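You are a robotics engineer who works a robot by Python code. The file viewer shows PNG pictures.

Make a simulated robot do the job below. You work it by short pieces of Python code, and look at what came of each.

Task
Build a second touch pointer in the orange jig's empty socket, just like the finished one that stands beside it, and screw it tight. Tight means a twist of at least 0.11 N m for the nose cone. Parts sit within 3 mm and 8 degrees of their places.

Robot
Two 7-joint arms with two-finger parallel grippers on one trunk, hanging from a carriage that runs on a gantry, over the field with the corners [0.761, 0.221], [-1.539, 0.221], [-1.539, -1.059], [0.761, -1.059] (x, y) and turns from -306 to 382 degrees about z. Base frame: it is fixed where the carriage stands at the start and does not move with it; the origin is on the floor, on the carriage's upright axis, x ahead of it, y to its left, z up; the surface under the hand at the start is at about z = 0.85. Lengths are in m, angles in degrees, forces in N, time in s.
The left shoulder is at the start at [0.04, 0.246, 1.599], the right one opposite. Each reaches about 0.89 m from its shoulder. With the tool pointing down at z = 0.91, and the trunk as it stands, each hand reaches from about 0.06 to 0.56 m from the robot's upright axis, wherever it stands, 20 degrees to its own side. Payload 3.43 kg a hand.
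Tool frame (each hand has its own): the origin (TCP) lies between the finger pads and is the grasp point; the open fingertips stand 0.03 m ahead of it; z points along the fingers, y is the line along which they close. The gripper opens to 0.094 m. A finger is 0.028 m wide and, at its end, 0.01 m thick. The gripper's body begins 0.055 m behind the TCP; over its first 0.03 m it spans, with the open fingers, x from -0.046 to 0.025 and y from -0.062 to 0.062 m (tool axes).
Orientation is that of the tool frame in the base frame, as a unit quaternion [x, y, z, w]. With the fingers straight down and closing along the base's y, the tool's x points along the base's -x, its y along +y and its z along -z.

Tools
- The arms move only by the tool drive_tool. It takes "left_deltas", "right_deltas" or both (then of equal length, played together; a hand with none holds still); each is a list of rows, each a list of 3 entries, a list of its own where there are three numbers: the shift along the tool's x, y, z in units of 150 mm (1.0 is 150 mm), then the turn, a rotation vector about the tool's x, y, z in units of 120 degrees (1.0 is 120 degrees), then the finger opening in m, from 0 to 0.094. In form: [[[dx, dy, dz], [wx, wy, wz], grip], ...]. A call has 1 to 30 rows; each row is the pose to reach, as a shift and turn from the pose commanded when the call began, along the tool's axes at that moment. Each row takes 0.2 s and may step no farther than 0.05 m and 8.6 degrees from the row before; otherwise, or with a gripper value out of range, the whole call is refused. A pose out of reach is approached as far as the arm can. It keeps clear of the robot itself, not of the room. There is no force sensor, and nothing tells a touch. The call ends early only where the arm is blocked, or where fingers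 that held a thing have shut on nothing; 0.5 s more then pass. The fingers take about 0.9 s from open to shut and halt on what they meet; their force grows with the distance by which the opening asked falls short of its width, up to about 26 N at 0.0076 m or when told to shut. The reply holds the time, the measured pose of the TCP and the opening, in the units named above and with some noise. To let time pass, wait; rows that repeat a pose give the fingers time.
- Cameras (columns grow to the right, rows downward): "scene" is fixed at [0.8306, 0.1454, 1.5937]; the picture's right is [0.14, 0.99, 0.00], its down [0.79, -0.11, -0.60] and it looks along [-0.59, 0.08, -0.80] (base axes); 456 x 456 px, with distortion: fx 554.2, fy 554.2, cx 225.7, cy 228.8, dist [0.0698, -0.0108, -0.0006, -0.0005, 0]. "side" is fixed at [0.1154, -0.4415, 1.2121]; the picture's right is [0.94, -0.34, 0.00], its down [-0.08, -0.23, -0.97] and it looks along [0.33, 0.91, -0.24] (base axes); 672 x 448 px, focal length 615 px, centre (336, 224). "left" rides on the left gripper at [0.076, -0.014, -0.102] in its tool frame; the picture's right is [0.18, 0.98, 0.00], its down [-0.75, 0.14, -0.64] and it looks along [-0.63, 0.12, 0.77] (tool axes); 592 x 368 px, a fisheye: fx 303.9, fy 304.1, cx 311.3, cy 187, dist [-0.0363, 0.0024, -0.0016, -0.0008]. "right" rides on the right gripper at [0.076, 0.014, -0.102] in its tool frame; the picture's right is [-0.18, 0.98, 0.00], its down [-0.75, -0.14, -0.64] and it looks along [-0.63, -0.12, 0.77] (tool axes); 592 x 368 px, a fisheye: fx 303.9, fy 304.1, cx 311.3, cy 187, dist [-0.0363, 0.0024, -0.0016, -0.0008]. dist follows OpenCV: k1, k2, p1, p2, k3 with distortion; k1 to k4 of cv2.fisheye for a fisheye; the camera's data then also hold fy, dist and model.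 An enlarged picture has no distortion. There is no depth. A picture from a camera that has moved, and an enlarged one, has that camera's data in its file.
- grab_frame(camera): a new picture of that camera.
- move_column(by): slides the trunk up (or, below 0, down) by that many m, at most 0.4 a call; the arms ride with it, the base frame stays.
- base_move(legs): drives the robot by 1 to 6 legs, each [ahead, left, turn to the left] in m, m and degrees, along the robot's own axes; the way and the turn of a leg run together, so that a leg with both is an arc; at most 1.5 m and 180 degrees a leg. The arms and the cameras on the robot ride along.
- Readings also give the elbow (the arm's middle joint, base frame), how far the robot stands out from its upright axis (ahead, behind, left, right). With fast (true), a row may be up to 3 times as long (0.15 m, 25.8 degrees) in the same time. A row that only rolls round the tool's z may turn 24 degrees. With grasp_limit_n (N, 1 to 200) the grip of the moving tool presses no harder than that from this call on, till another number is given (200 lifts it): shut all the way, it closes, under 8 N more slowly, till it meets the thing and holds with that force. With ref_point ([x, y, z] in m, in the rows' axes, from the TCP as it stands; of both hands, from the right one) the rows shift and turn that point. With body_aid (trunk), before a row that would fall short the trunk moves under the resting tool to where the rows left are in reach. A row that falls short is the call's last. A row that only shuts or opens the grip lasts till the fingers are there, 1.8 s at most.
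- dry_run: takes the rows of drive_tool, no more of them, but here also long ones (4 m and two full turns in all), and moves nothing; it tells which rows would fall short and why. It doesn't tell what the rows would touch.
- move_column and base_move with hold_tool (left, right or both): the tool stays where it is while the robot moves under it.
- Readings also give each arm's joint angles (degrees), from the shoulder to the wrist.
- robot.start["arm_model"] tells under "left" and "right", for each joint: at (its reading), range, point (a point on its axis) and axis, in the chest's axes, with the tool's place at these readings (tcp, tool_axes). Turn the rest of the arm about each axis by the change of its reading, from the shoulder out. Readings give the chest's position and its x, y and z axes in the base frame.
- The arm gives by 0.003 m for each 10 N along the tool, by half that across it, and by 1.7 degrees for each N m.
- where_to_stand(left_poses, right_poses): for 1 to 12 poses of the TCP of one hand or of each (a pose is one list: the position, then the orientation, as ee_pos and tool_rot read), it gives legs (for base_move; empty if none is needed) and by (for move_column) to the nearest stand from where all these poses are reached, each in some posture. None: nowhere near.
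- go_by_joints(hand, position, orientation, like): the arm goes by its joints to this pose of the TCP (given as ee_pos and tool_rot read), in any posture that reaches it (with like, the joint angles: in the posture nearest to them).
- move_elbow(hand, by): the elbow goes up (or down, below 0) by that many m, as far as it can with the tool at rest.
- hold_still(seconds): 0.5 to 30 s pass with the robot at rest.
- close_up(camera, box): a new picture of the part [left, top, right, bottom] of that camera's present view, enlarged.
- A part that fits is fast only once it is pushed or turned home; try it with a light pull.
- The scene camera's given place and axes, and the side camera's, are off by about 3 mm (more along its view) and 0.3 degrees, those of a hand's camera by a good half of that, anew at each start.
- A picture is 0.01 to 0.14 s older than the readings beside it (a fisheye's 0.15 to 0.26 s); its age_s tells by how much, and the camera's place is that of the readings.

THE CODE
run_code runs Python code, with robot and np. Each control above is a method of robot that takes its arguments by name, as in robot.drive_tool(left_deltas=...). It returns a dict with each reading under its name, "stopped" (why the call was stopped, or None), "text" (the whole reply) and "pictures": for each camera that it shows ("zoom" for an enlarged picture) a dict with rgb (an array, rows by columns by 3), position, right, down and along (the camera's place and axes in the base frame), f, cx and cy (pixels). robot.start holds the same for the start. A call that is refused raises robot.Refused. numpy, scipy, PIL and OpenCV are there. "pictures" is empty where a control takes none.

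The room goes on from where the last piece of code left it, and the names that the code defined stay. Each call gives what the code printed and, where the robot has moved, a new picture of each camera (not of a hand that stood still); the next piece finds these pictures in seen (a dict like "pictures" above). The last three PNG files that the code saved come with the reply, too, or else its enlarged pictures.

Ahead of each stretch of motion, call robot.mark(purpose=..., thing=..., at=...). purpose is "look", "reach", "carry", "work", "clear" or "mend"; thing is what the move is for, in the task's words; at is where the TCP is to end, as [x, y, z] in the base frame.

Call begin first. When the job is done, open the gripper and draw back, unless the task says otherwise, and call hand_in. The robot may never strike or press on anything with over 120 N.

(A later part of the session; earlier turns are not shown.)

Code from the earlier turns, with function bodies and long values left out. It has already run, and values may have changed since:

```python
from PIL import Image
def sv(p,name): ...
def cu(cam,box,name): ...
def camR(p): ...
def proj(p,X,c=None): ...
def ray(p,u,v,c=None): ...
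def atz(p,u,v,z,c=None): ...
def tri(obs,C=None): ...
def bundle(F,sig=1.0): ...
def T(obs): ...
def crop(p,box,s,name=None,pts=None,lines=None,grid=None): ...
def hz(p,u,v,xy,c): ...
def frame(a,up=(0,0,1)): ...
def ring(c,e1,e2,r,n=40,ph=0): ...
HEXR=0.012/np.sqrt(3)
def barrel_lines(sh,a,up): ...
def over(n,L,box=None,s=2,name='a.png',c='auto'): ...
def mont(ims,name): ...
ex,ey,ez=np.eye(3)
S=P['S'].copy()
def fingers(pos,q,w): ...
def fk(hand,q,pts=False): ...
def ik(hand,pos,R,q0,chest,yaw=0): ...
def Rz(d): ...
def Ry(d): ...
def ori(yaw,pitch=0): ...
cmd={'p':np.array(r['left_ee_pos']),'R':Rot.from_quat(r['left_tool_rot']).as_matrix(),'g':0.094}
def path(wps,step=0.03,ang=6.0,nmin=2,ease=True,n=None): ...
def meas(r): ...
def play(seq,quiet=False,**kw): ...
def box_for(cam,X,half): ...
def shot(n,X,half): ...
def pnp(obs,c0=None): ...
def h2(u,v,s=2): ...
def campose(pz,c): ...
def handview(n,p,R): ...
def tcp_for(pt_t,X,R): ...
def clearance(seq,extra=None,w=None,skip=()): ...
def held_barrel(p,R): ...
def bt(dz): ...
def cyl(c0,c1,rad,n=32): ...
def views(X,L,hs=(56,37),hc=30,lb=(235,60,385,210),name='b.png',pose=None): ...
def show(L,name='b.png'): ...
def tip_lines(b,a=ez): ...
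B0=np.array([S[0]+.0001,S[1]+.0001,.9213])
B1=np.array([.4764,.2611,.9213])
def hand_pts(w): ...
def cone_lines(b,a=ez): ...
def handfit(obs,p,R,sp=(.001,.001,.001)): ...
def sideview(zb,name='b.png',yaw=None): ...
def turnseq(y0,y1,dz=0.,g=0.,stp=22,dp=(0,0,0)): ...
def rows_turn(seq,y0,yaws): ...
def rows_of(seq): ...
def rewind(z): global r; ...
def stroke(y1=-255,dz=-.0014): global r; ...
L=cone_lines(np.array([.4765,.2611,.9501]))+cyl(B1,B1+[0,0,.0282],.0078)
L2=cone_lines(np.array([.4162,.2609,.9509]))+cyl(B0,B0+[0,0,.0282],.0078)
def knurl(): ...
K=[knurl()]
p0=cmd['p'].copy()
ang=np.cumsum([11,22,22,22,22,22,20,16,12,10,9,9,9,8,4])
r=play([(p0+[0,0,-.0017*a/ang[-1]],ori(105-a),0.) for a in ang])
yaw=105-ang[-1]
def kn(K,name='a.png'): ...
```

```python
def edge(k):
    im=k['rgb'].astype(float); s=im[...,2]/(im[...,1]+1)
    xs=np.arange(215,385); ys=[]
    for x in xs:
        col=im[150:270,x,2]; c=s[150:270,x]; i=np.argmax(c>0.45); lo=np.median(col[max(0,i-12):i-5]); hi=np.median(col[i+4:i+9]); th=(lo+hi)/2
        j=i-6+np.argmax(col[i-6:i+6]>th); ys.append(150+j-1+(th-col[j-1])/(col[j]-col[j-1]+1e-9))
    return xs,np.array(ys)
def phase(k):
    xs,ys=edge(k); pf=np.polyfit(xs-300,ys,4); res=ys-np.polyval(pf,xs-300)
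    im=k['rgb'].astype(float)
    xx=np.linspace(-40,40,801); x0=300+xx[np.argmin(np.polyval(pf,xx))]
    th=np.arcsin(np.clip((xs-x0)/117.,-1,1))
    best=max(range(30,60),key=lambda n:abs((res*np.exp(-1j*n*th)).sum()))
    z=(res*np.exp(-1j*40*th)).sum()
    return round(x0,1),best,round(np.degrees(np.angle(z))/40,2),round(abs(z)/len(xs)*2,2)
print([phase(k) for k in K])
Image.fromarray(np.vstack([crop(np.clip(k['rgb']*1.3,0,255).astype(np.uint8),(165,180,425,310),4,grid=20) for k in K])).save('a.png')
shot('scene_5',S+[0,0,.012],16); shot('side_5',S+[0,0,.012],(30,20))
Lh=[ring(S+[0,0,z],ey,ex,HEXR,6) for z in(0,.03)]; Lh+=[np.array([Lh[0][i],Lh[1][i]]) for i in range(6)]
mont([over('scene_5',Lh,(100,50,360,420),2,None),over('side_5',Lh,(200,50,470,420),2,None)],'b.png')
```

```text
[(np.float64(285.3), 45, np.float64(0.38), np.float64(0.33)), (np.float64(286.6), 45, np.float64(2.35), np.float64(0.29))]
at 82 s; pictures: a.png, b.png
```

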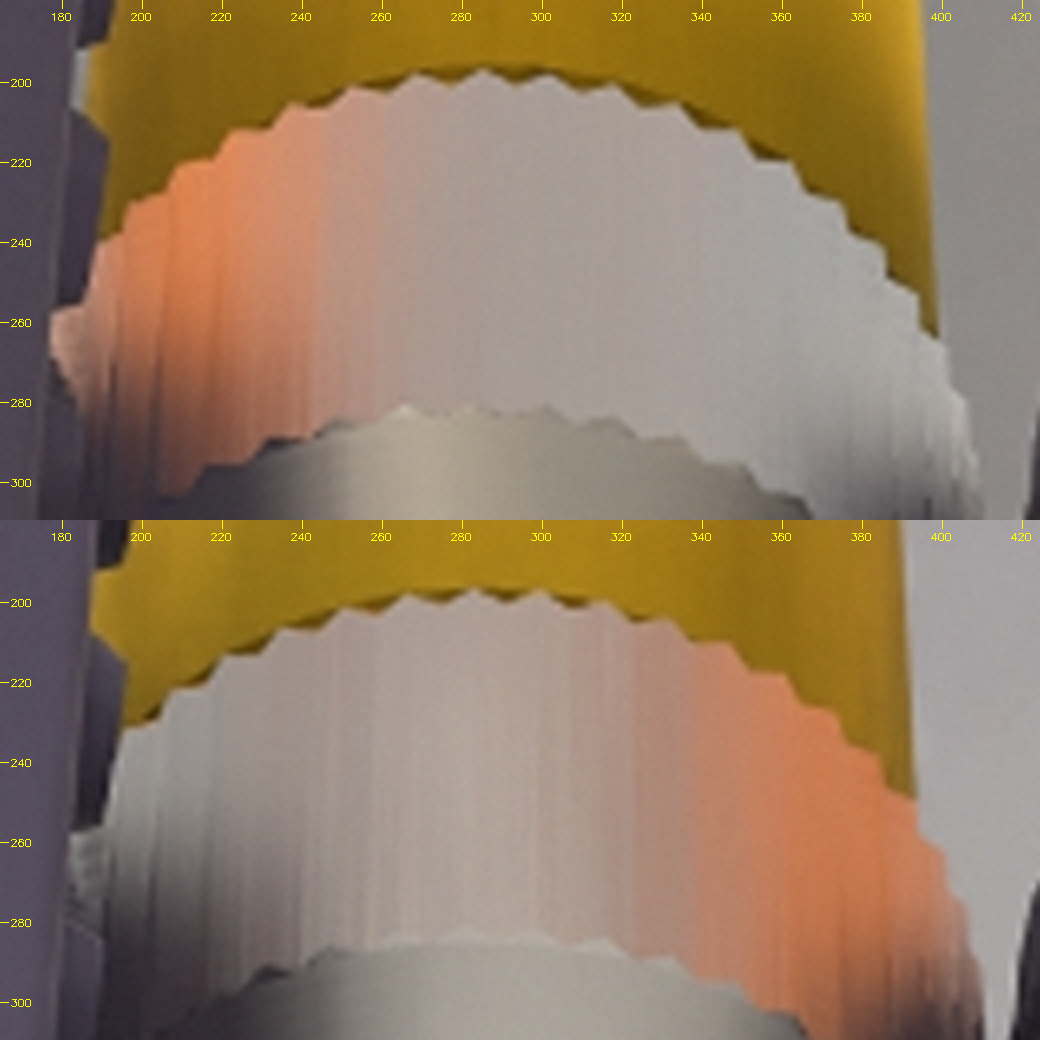

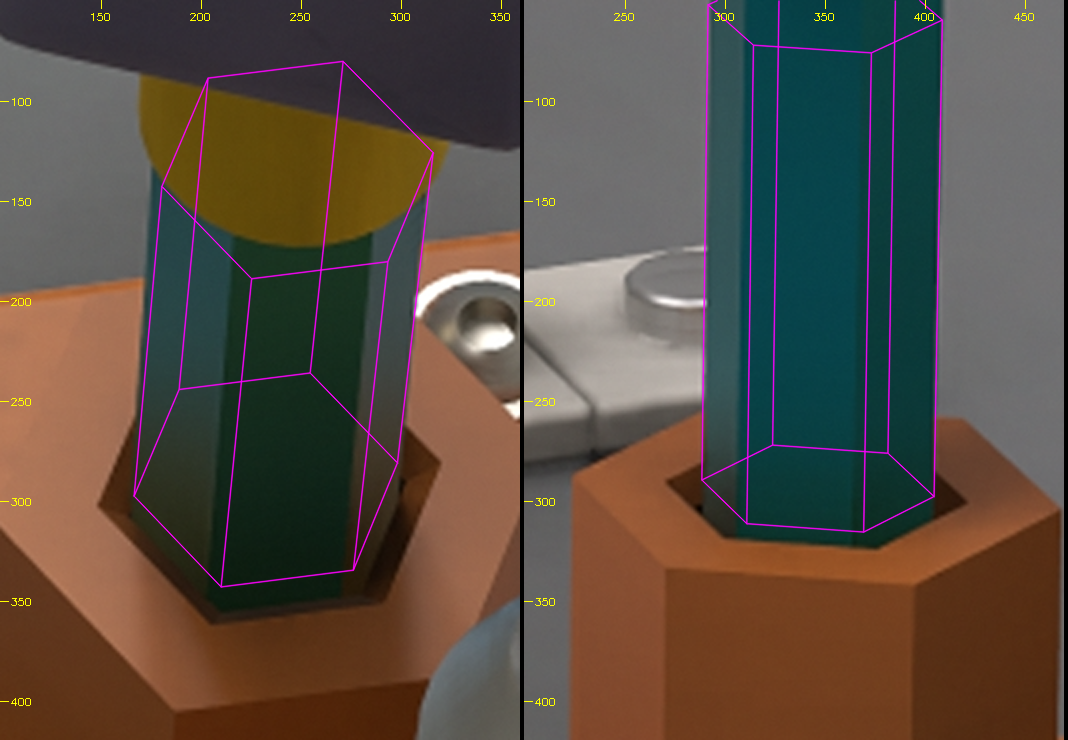

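```python
def phase(k):
    xs,ys=edge(k); pf=np.polyfit(xs-300,ys,4); res=ys-np.polyval(pf,xs-300)
    xx=np.linspace(-40,40,801); x0=300+xx[np.argmin(np.polyval(pf,xx))]
    th=np.arcsin(np.clip((xs-x0)/117.,-1,1)); z=(-res*np.exp(1j*45*th)).sum()
    return round(float(x0),1),round(float(np.polyval(pf,x0-300)),1),round(float(np.degrees(np.angle(z))/45),2),round(float(abs(z)/len(xs)*2),2)
def more(steps):
    global r,yaw
    ang=np.cumsum(steps); p0=cmd['p'].copy()
    r=play([(p0,ori(yaw-a),0.) for a in ang]); yaw-=ang[-1]
    K.append(knurl()); print([phase(k) for k in K])
    Image.fromarray(np.vstack([crop(np.clip(k['rgb']*1.3,0,255).astype(np.uint8),(165,180,425,310),3,grid=20) for k in K[-2:]])).save('a.png')
more([5,7,5,3])
sideview(.9504)
```

```text
t 83.2 stop None p [0.4159 0.261  0.9819] err mm [-1.9  0.8  0.8] deg [ 0.05 -0.11 -0.08] w 0.016 q [-20.2, 64.9, -46.2, 110.9, -27.2, -42.6, -42.1]
[(285.3, 198.9, 0.2, 1.62), (286.6, 198.6, -1.61, 1.65), (286.7, 198.8, -2.01, 1.67)]
at 83 s; pictures: scene, left, side, a.png, b.png
```

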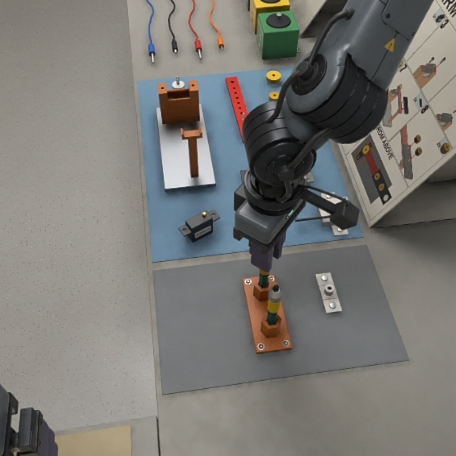

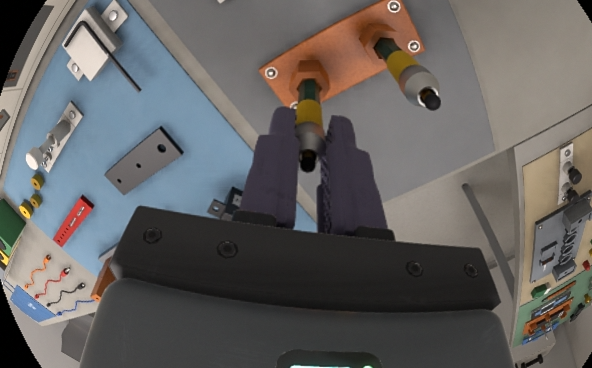

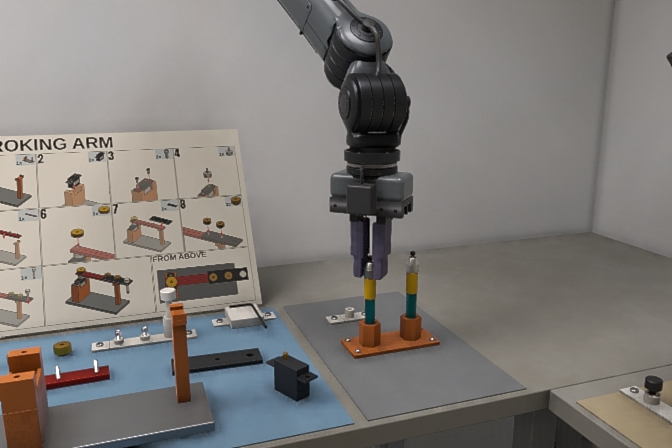

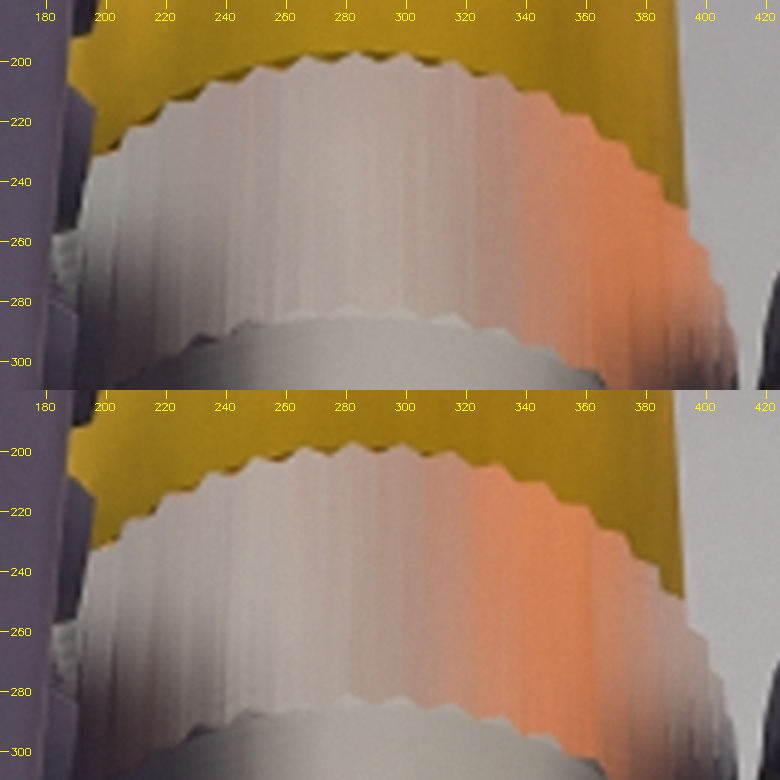

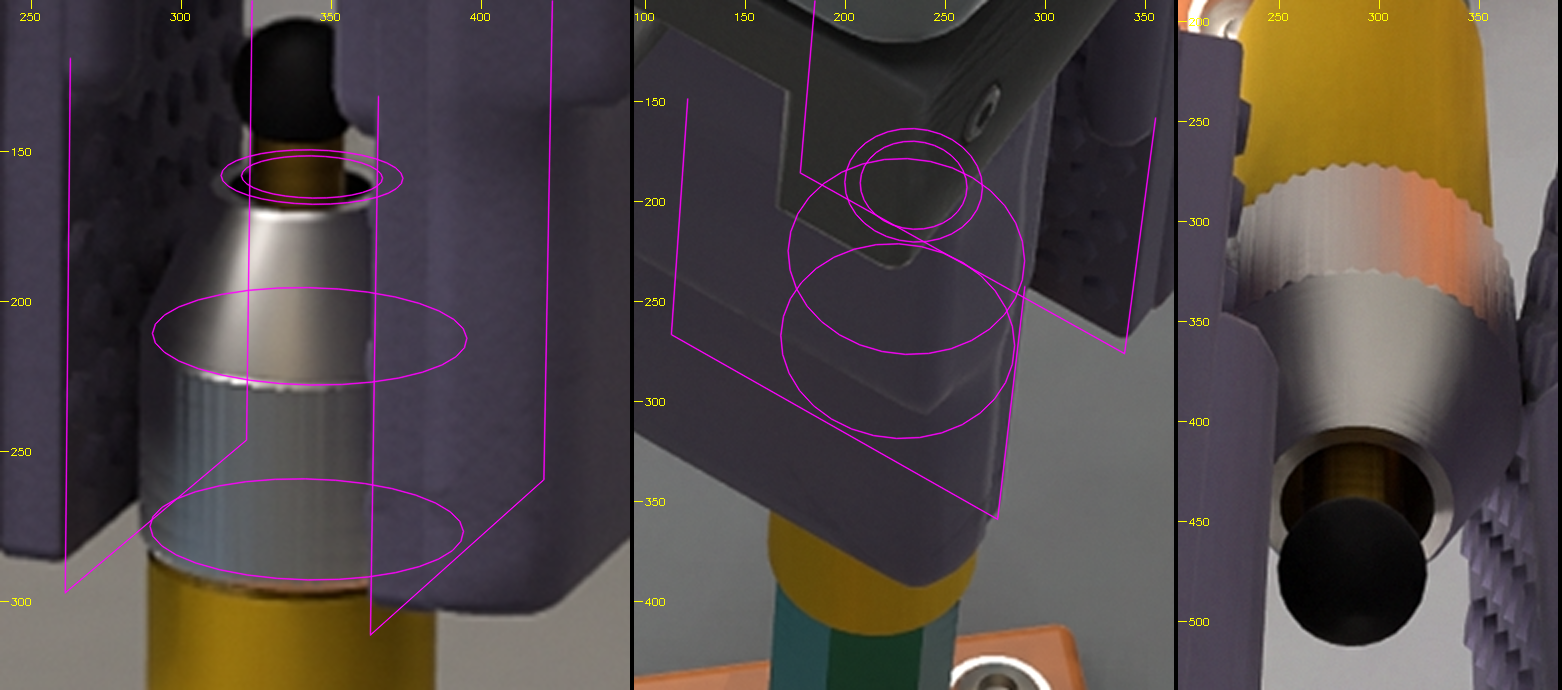

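```python
more([5,8,8,8,5,2])
sideview(.9504)
```

```text
t 84.7 stop None p [0.4162 0.2606 0.9817] err mm [-1.6  0.4  0.6] deg [ 0.1   0.13 -0.09] w 0.016 q [-14.6, 66.4, -53.3, 110.9, -26.5, -42.2, -75.4]
[(285.3, 198.9, 0.2, 1.62), (286.6, 198.6, -1.61, 1.65), (286.7, 198.8, -2.01, 1.67), (286.4, 198.7, -1.92, 1.62)]
at 85 s; pictures: scene, left, side, a.png, b.png
```

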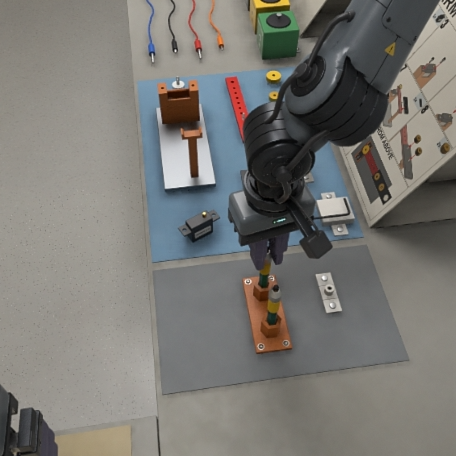

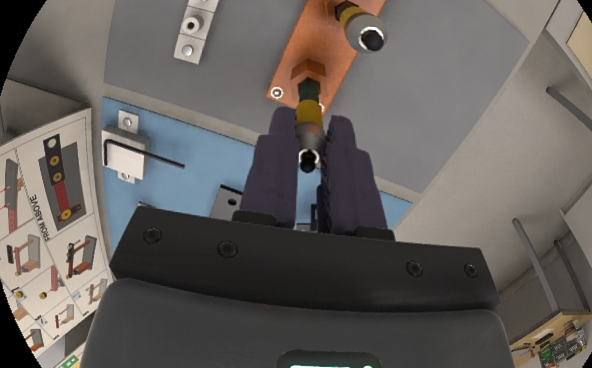

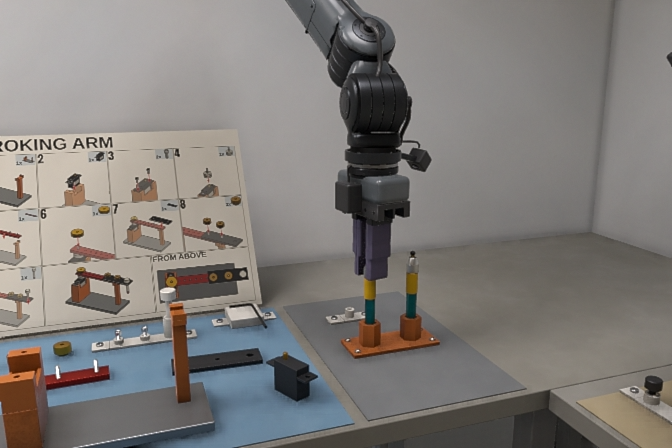

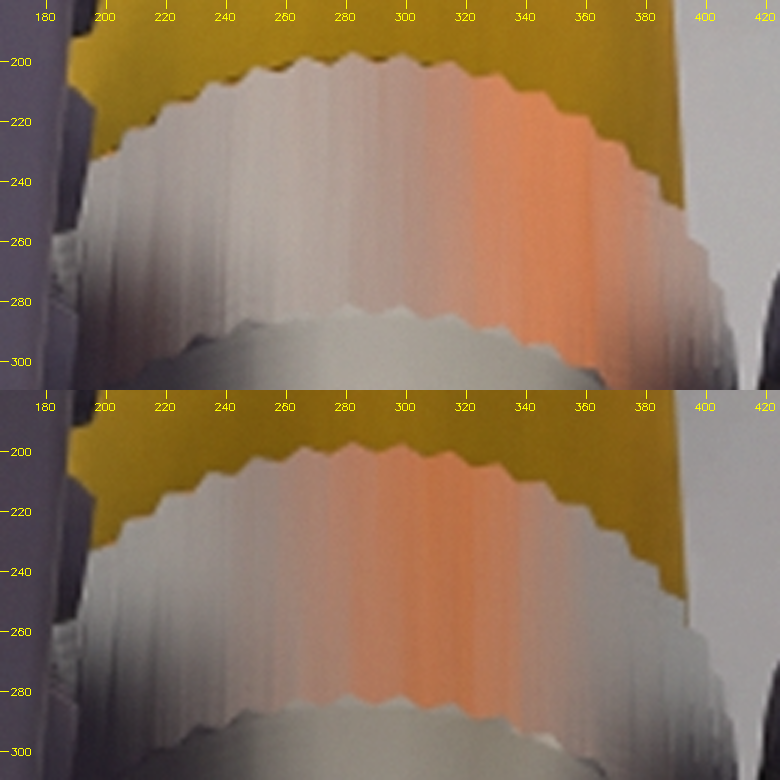

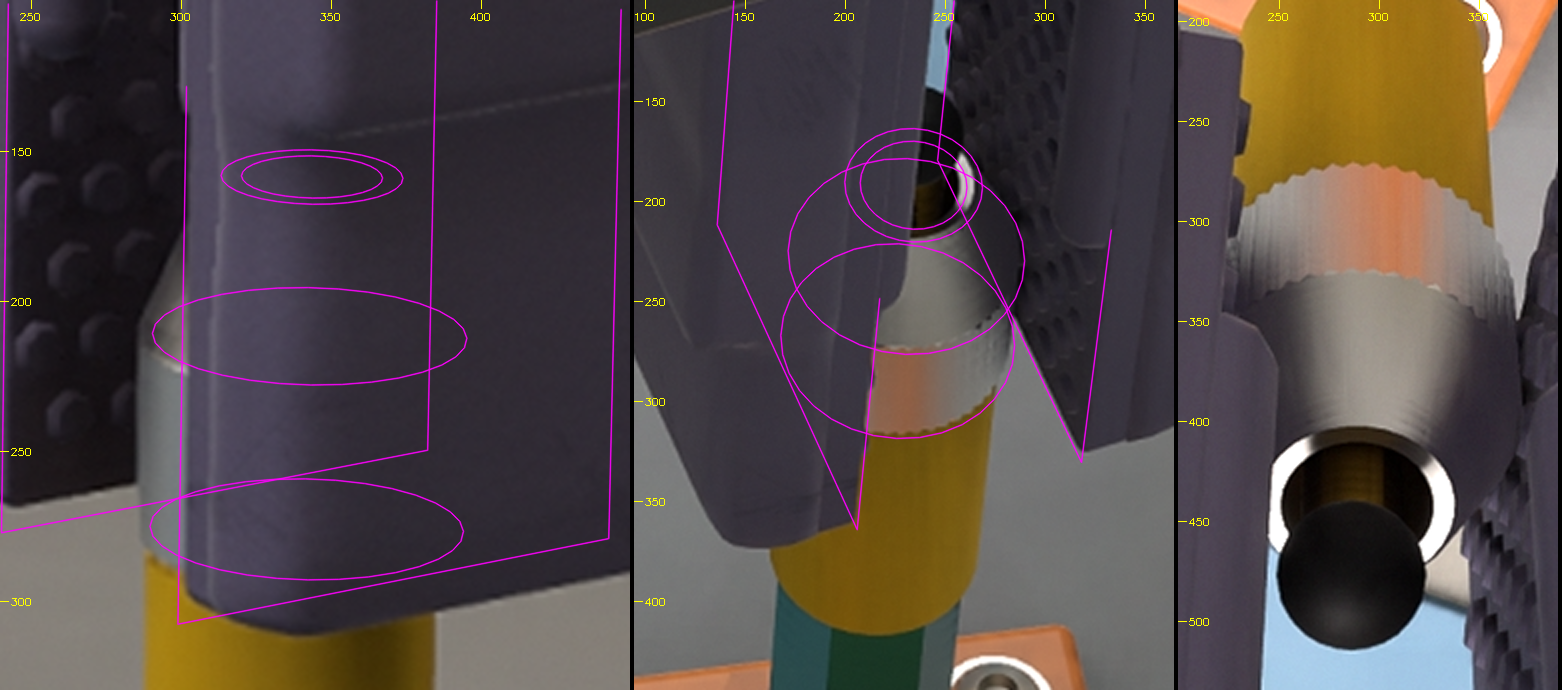

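```python
cmd_dz=-.0002
def more(steps,dz=-.0002):
    global r,yaw
    ang=np.cumsum(steps); p0=cmd['p'].copy()
    r=play([(p0+[0,0,dz*a/ang[-1]],ori(yaw-a),0.) for a in ang]); yaw-=ang[-1]
    K.append(knurl()); print(yaw,[phase(k) for k in K])
    Image.fromarray(np.vstack([crop(np.clip(k['rgb']*1.3,0,255).astype(np.uint8),(165,180,425,310),3,grid=20) for k in K[-2:]])).save('a.png')
more([5,9,9,9,8,4])
sideview(.9504)
```

```text
t 86.2 stop None p [0.4166 0.2604 0.9815] err mm [-1.2  0.2  0.6] deg [ 0.18  0.19 -0.24] w 0.016 q [-8.2, 67.7, -61.1, 110.9, -25.4, -41.6, -117.1]
-213 [(285.3, 198.9, 0.2, 1.62), (286.6, 198.6, -1.61, 1.65), (286.7, 198.8, -2.01, 1.67), (286.4, 198.7, -1.92, 1.62), (286.7, 198.9, -2.26, 1.58)]
at 86 s; pictures: scene, left, side, a.png, b.png
```

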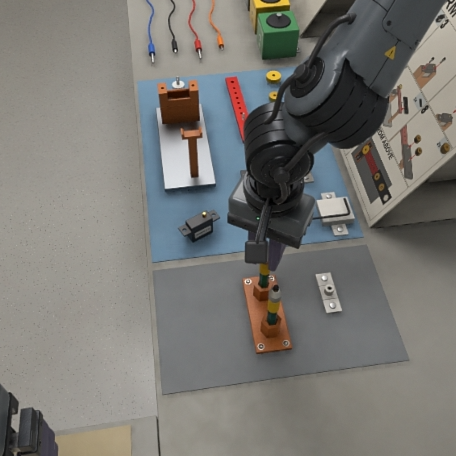

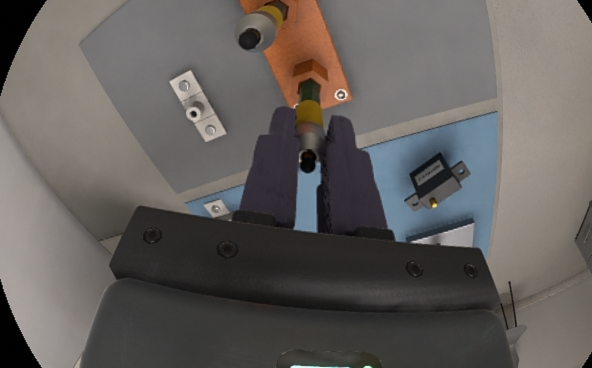

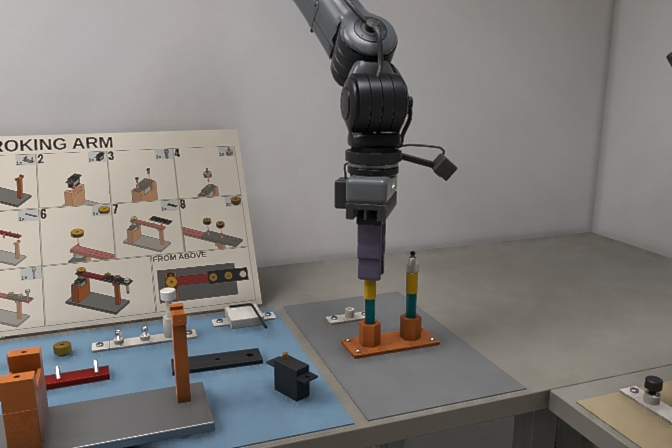

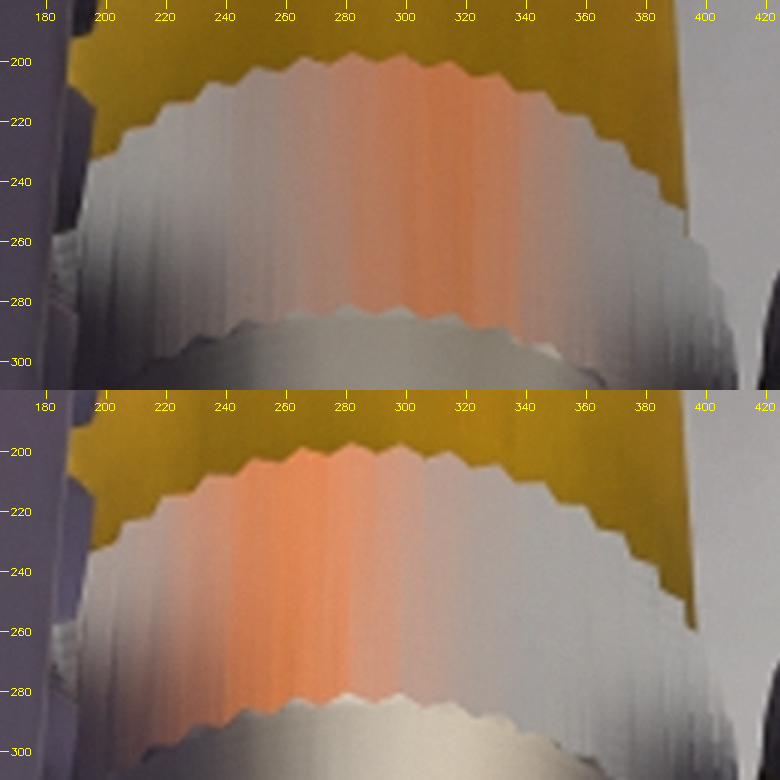

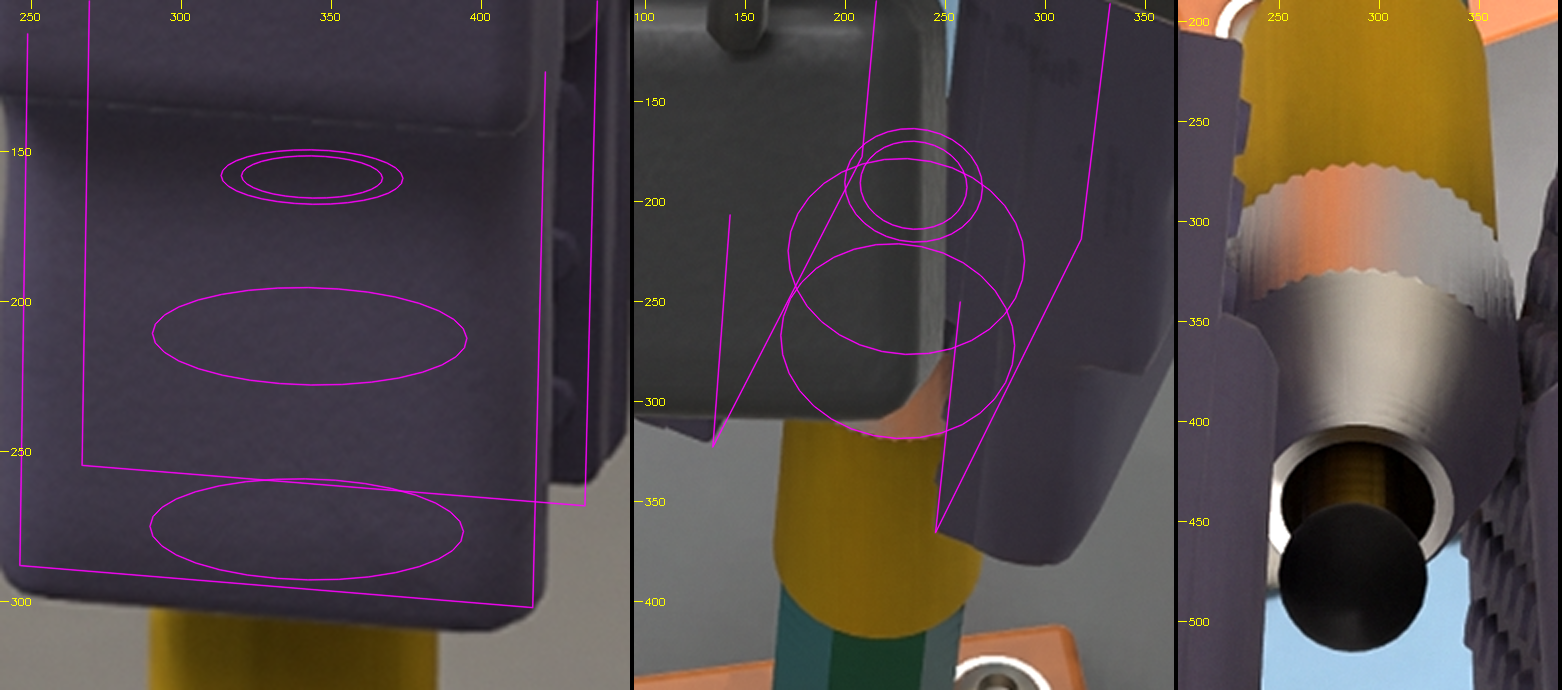

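```python
more([5,9,9,9,8,4])
sideview(.9500)
```

```text
t 87.6 stop None p [0.4162 0.2602 0.9814] err mm [-1.6  0.   0.7] deg [0.14 0.18 0.07] w 0.016 q [-2.4, 68.5, -68.3, 111.0, -24.1, -41.3, -158.7]
-257 [(285.3, 198.9, 0.2, 1.62), (286.6, 198.6, -1.61, 1.65), (286.7, 198.8, -2.01, 1.67), (286.4, 198.7, -1.92, 1.62), (286.7, 198.9, -2.26, 1.58), (286.8, 198.8, -2.37, 1.57)]
at 88 s; pictures: scene, left, side, a.png, b.png
```

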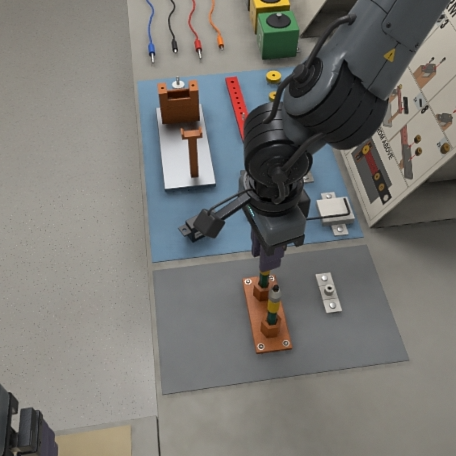

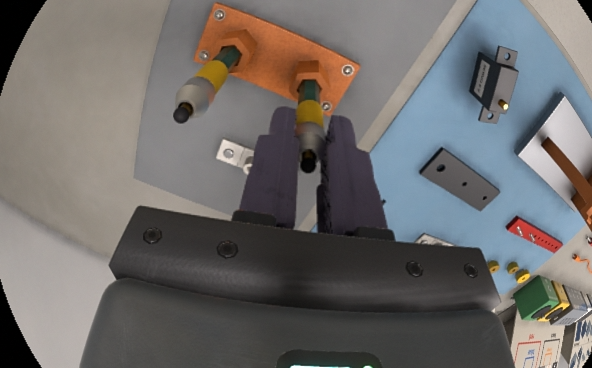

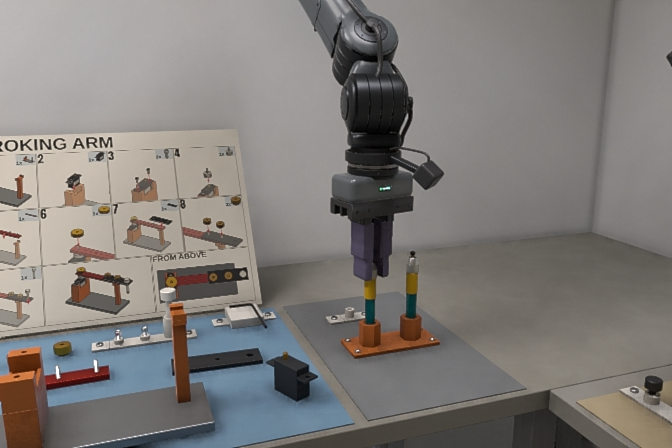

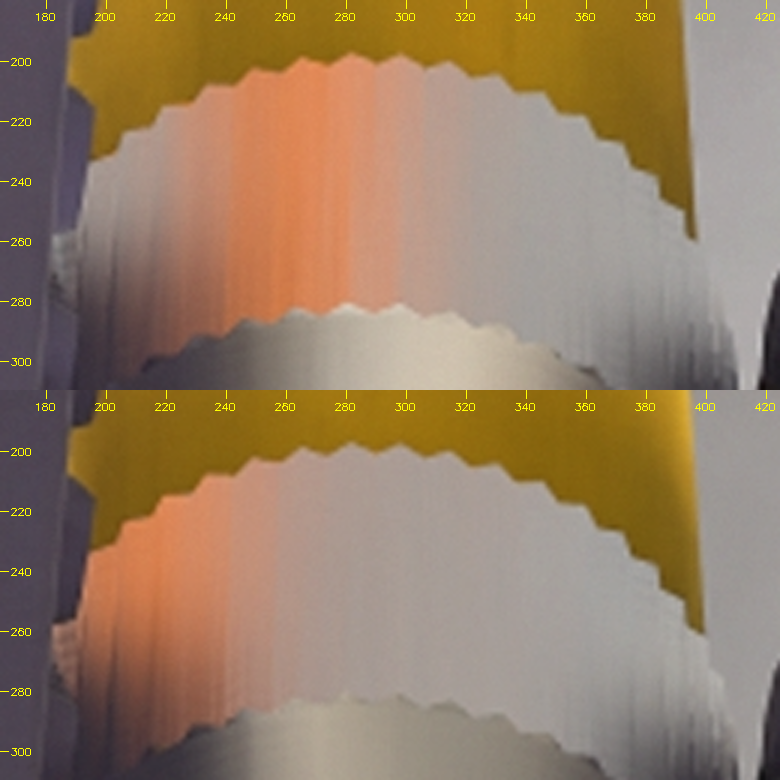

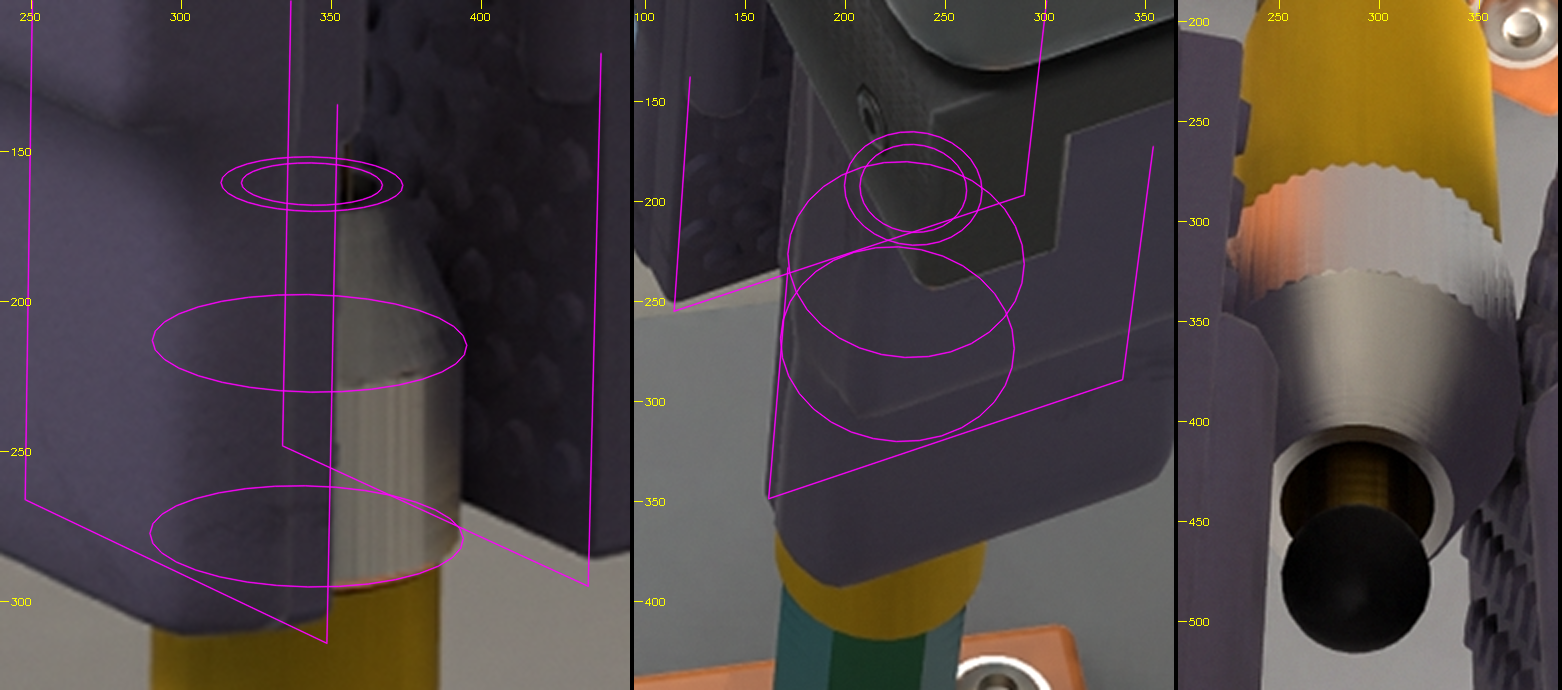

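```python
robot.mark(purpose='reach',thing='nose cone, new grip for the last turn',at=[.4164,.2609,.9815])
r=play([(cmd['p'],cmd['R'],.026)],quiet=True)
seq=turnseq(yaw,67,.9812-cmd['p'][2],g=.026,stp=23.5)
dr=robot.dry_run(left_deltas=rows_of(seq))['text']; assert 'every row' in dr,dr
r=play(seq); yaw=67
sideview(.9499)
L=cone_lines(np.array([.4765,.2611,.9500]))+cyl(B1,B1+[0,0,.0282],.0078)+[ring(np.array([.4765,.2611,.9757]),ex,ez,.0036)]
L2=cone_lines(np.array([.4163,.2609,.9500]))+cyl(B0,B0+[0,0,.0282],.0078)+[ring(np.array([.4163,.2609,.9757]),ex,ez,.0036)]
mont([over('side_4',L,(280,100,410,448),3,None),over('side_1',L2,(280,100,410,448),3,None)],'a.png')
```

```text
t 92.0 stop None p [0.4156 0.261  0.9821] err mm [-2.2  0.8  0.9] deg [-0.06  0.1   0.16] w 0.026 q [-45.5, 23.2, 7.2, 109.8, -41.5, -56.6, 115.3]
at 92 s; pictures: scene, left, side, b.png, a.png
```

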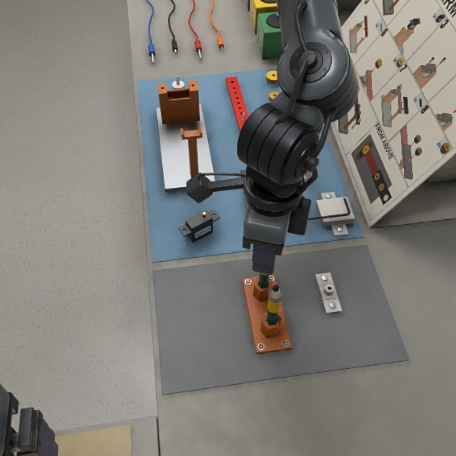

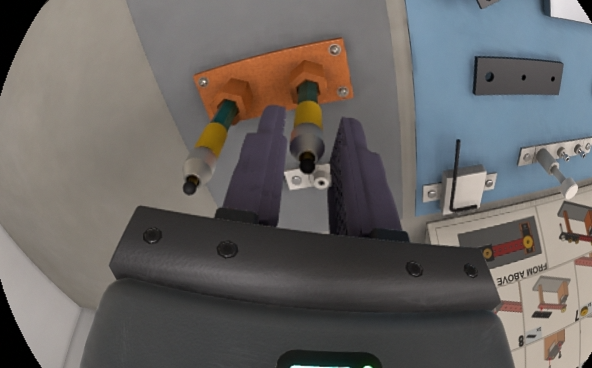

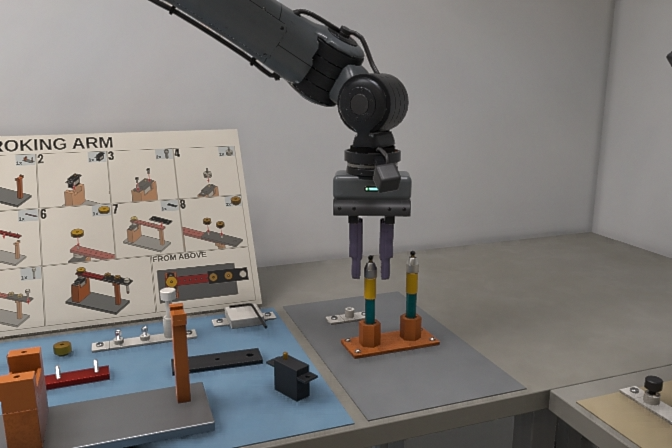

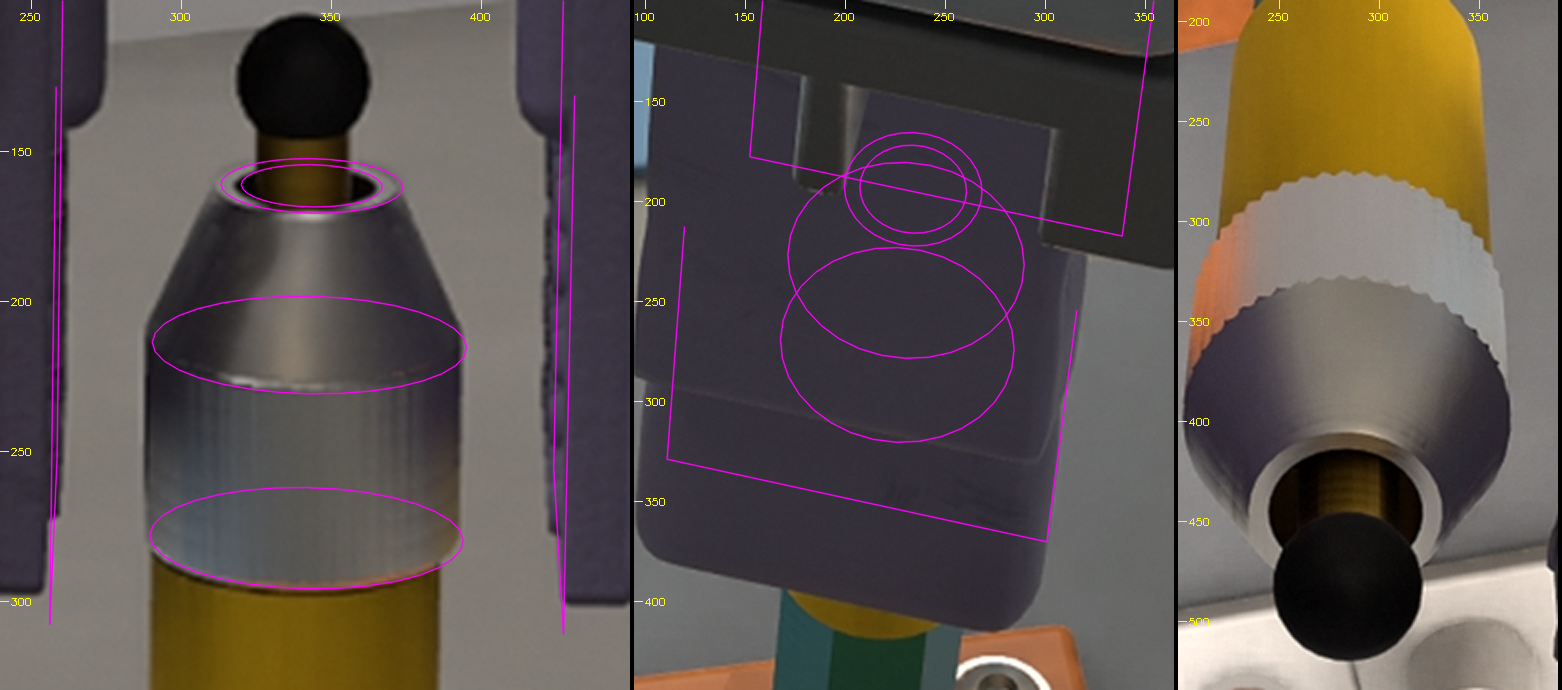

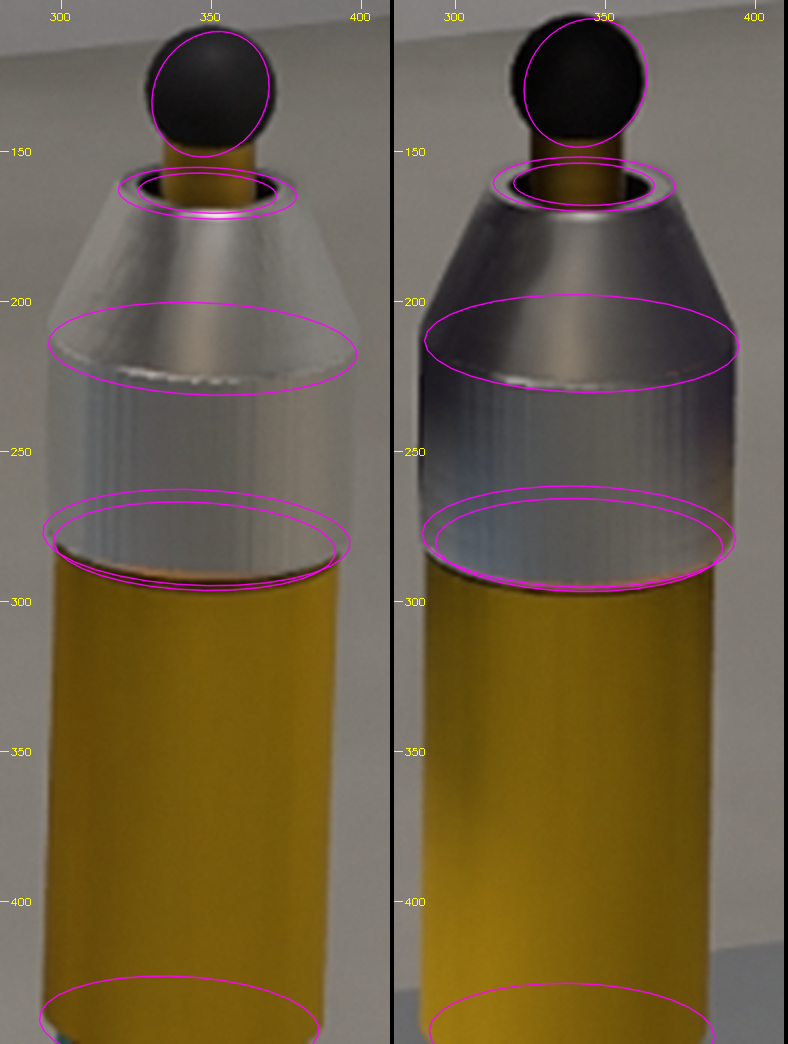

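```python
robot.mark(purpose='work',thing='nose cone, screwed tight',at=[.4164,.2609,.9808])
r=play([(cmd['p'].copy(),cmd['R'],0.)])
K=[knurl()]
more([7,13,13,13,13,13,12,10,6],dz=-.0009)
sideview(.9496)
```

```text
t 92.7 stop None p [0.4155 0.2609 0.9821] err mm [-2.3  0.7  0.9] deg [-0.06  0.1   0.16] w 0.0163 q [-45.5, 23.2, 7.2, 109.8, -41.4, -56.6, 115.3]
t 95.0 stop None p [0.4154 0.2596 0.9814] err mm [-2.4 -0.6  1.1] deg [0.25 0.04 0.01] w 0.0162 q [-36.6, 53.6, -21.9, 110.4, -33.1, -46.5, 45.8]
-33 [(287.0, 195.8, -1.14, 1.61), (290.5, 186.3, 2.65, 1.48)]
at 95 s; pictures: scene, left, side, a.png, b.png
```

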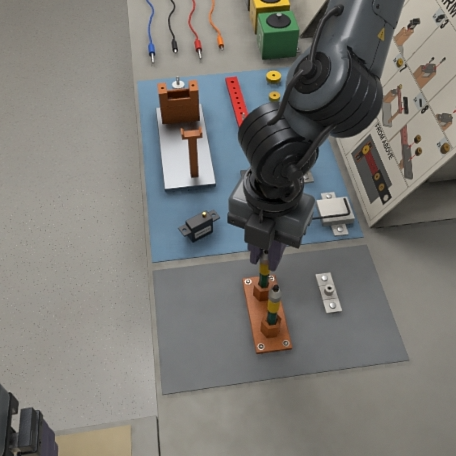

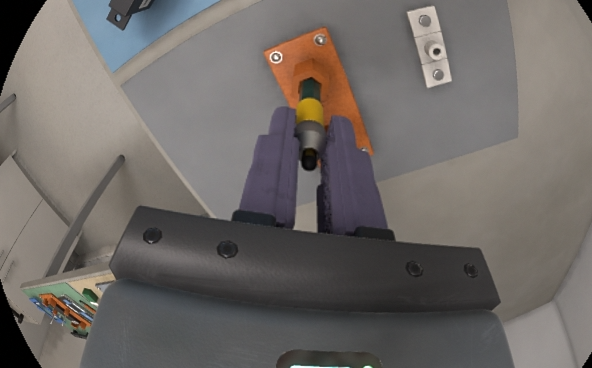

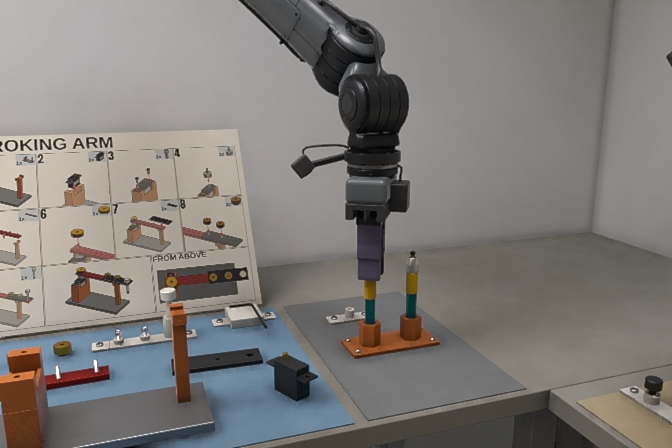

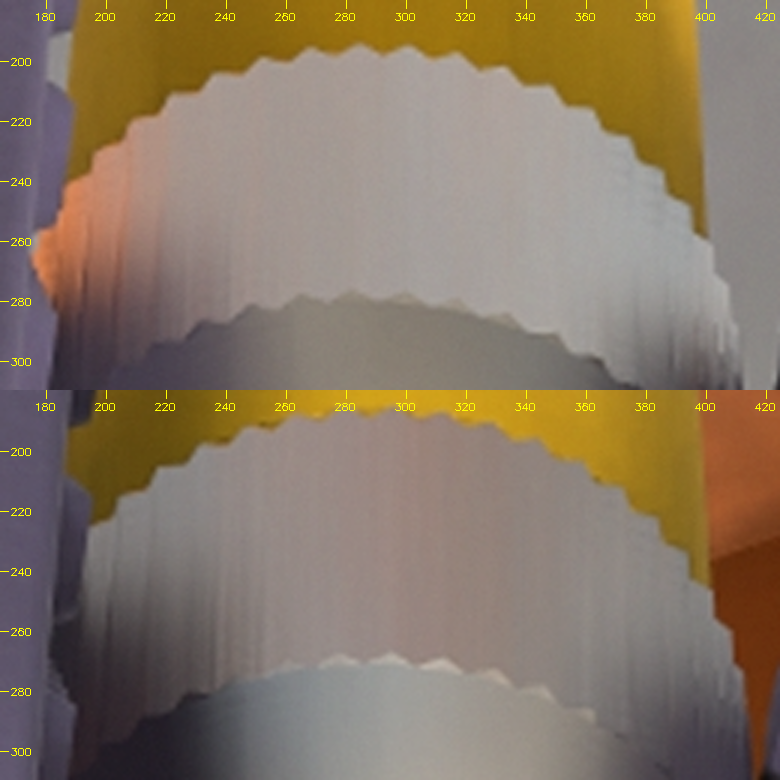

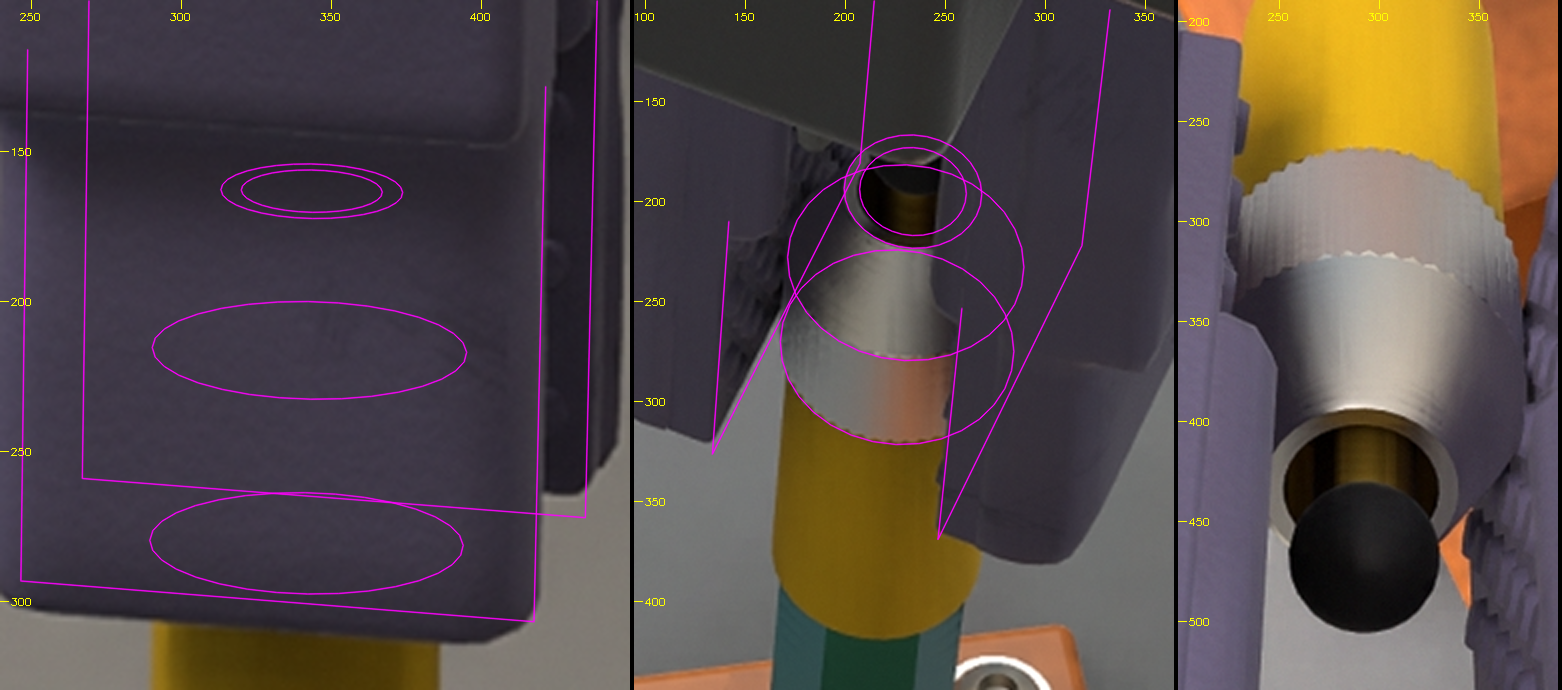

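```python
w0=dict(shot('scene_6',[.4163,.2609,.955],12)); h0=dict(shot('scene_5',S+[0,0,.012],16))
more([3,4,3,1],dz=0)
w1=dict(shot('scene_6',[.4163,.2609,.955],12)); shot('scene_5',S+[0,0,.012],16); shot('side_5',S+[0,0,.012],(30,20))
Image.fromarray(np.vstack([crop(w,(90,220,330,360),4,grid=20) for w in(w0,w1)])).save('b.png')
mont([over('scene_5',Lh,(100,50,360,420),2,None),over('side_5',Lh,(200,50,470,420),2,None)],'c.png')
```

```text
t 96.1 stop None p [0.4154 0.2597 0.9814] err mm [-2.4 -0.5  1.1] deg [0.26 0.02 0.21] w 0.0163 q [-34.8, 55.6, -25.0, 110.4, -32.2, -45.8, 36.9]
-44 [(287.0, 195.8, -1.14, 1.61), (290.5, 186.3, 2.65, 1.48), (290.2, 184.7, 3.42, 1.53)]
at 96 s; pictures: scene, left, side, a.png, b.png, c.png
```

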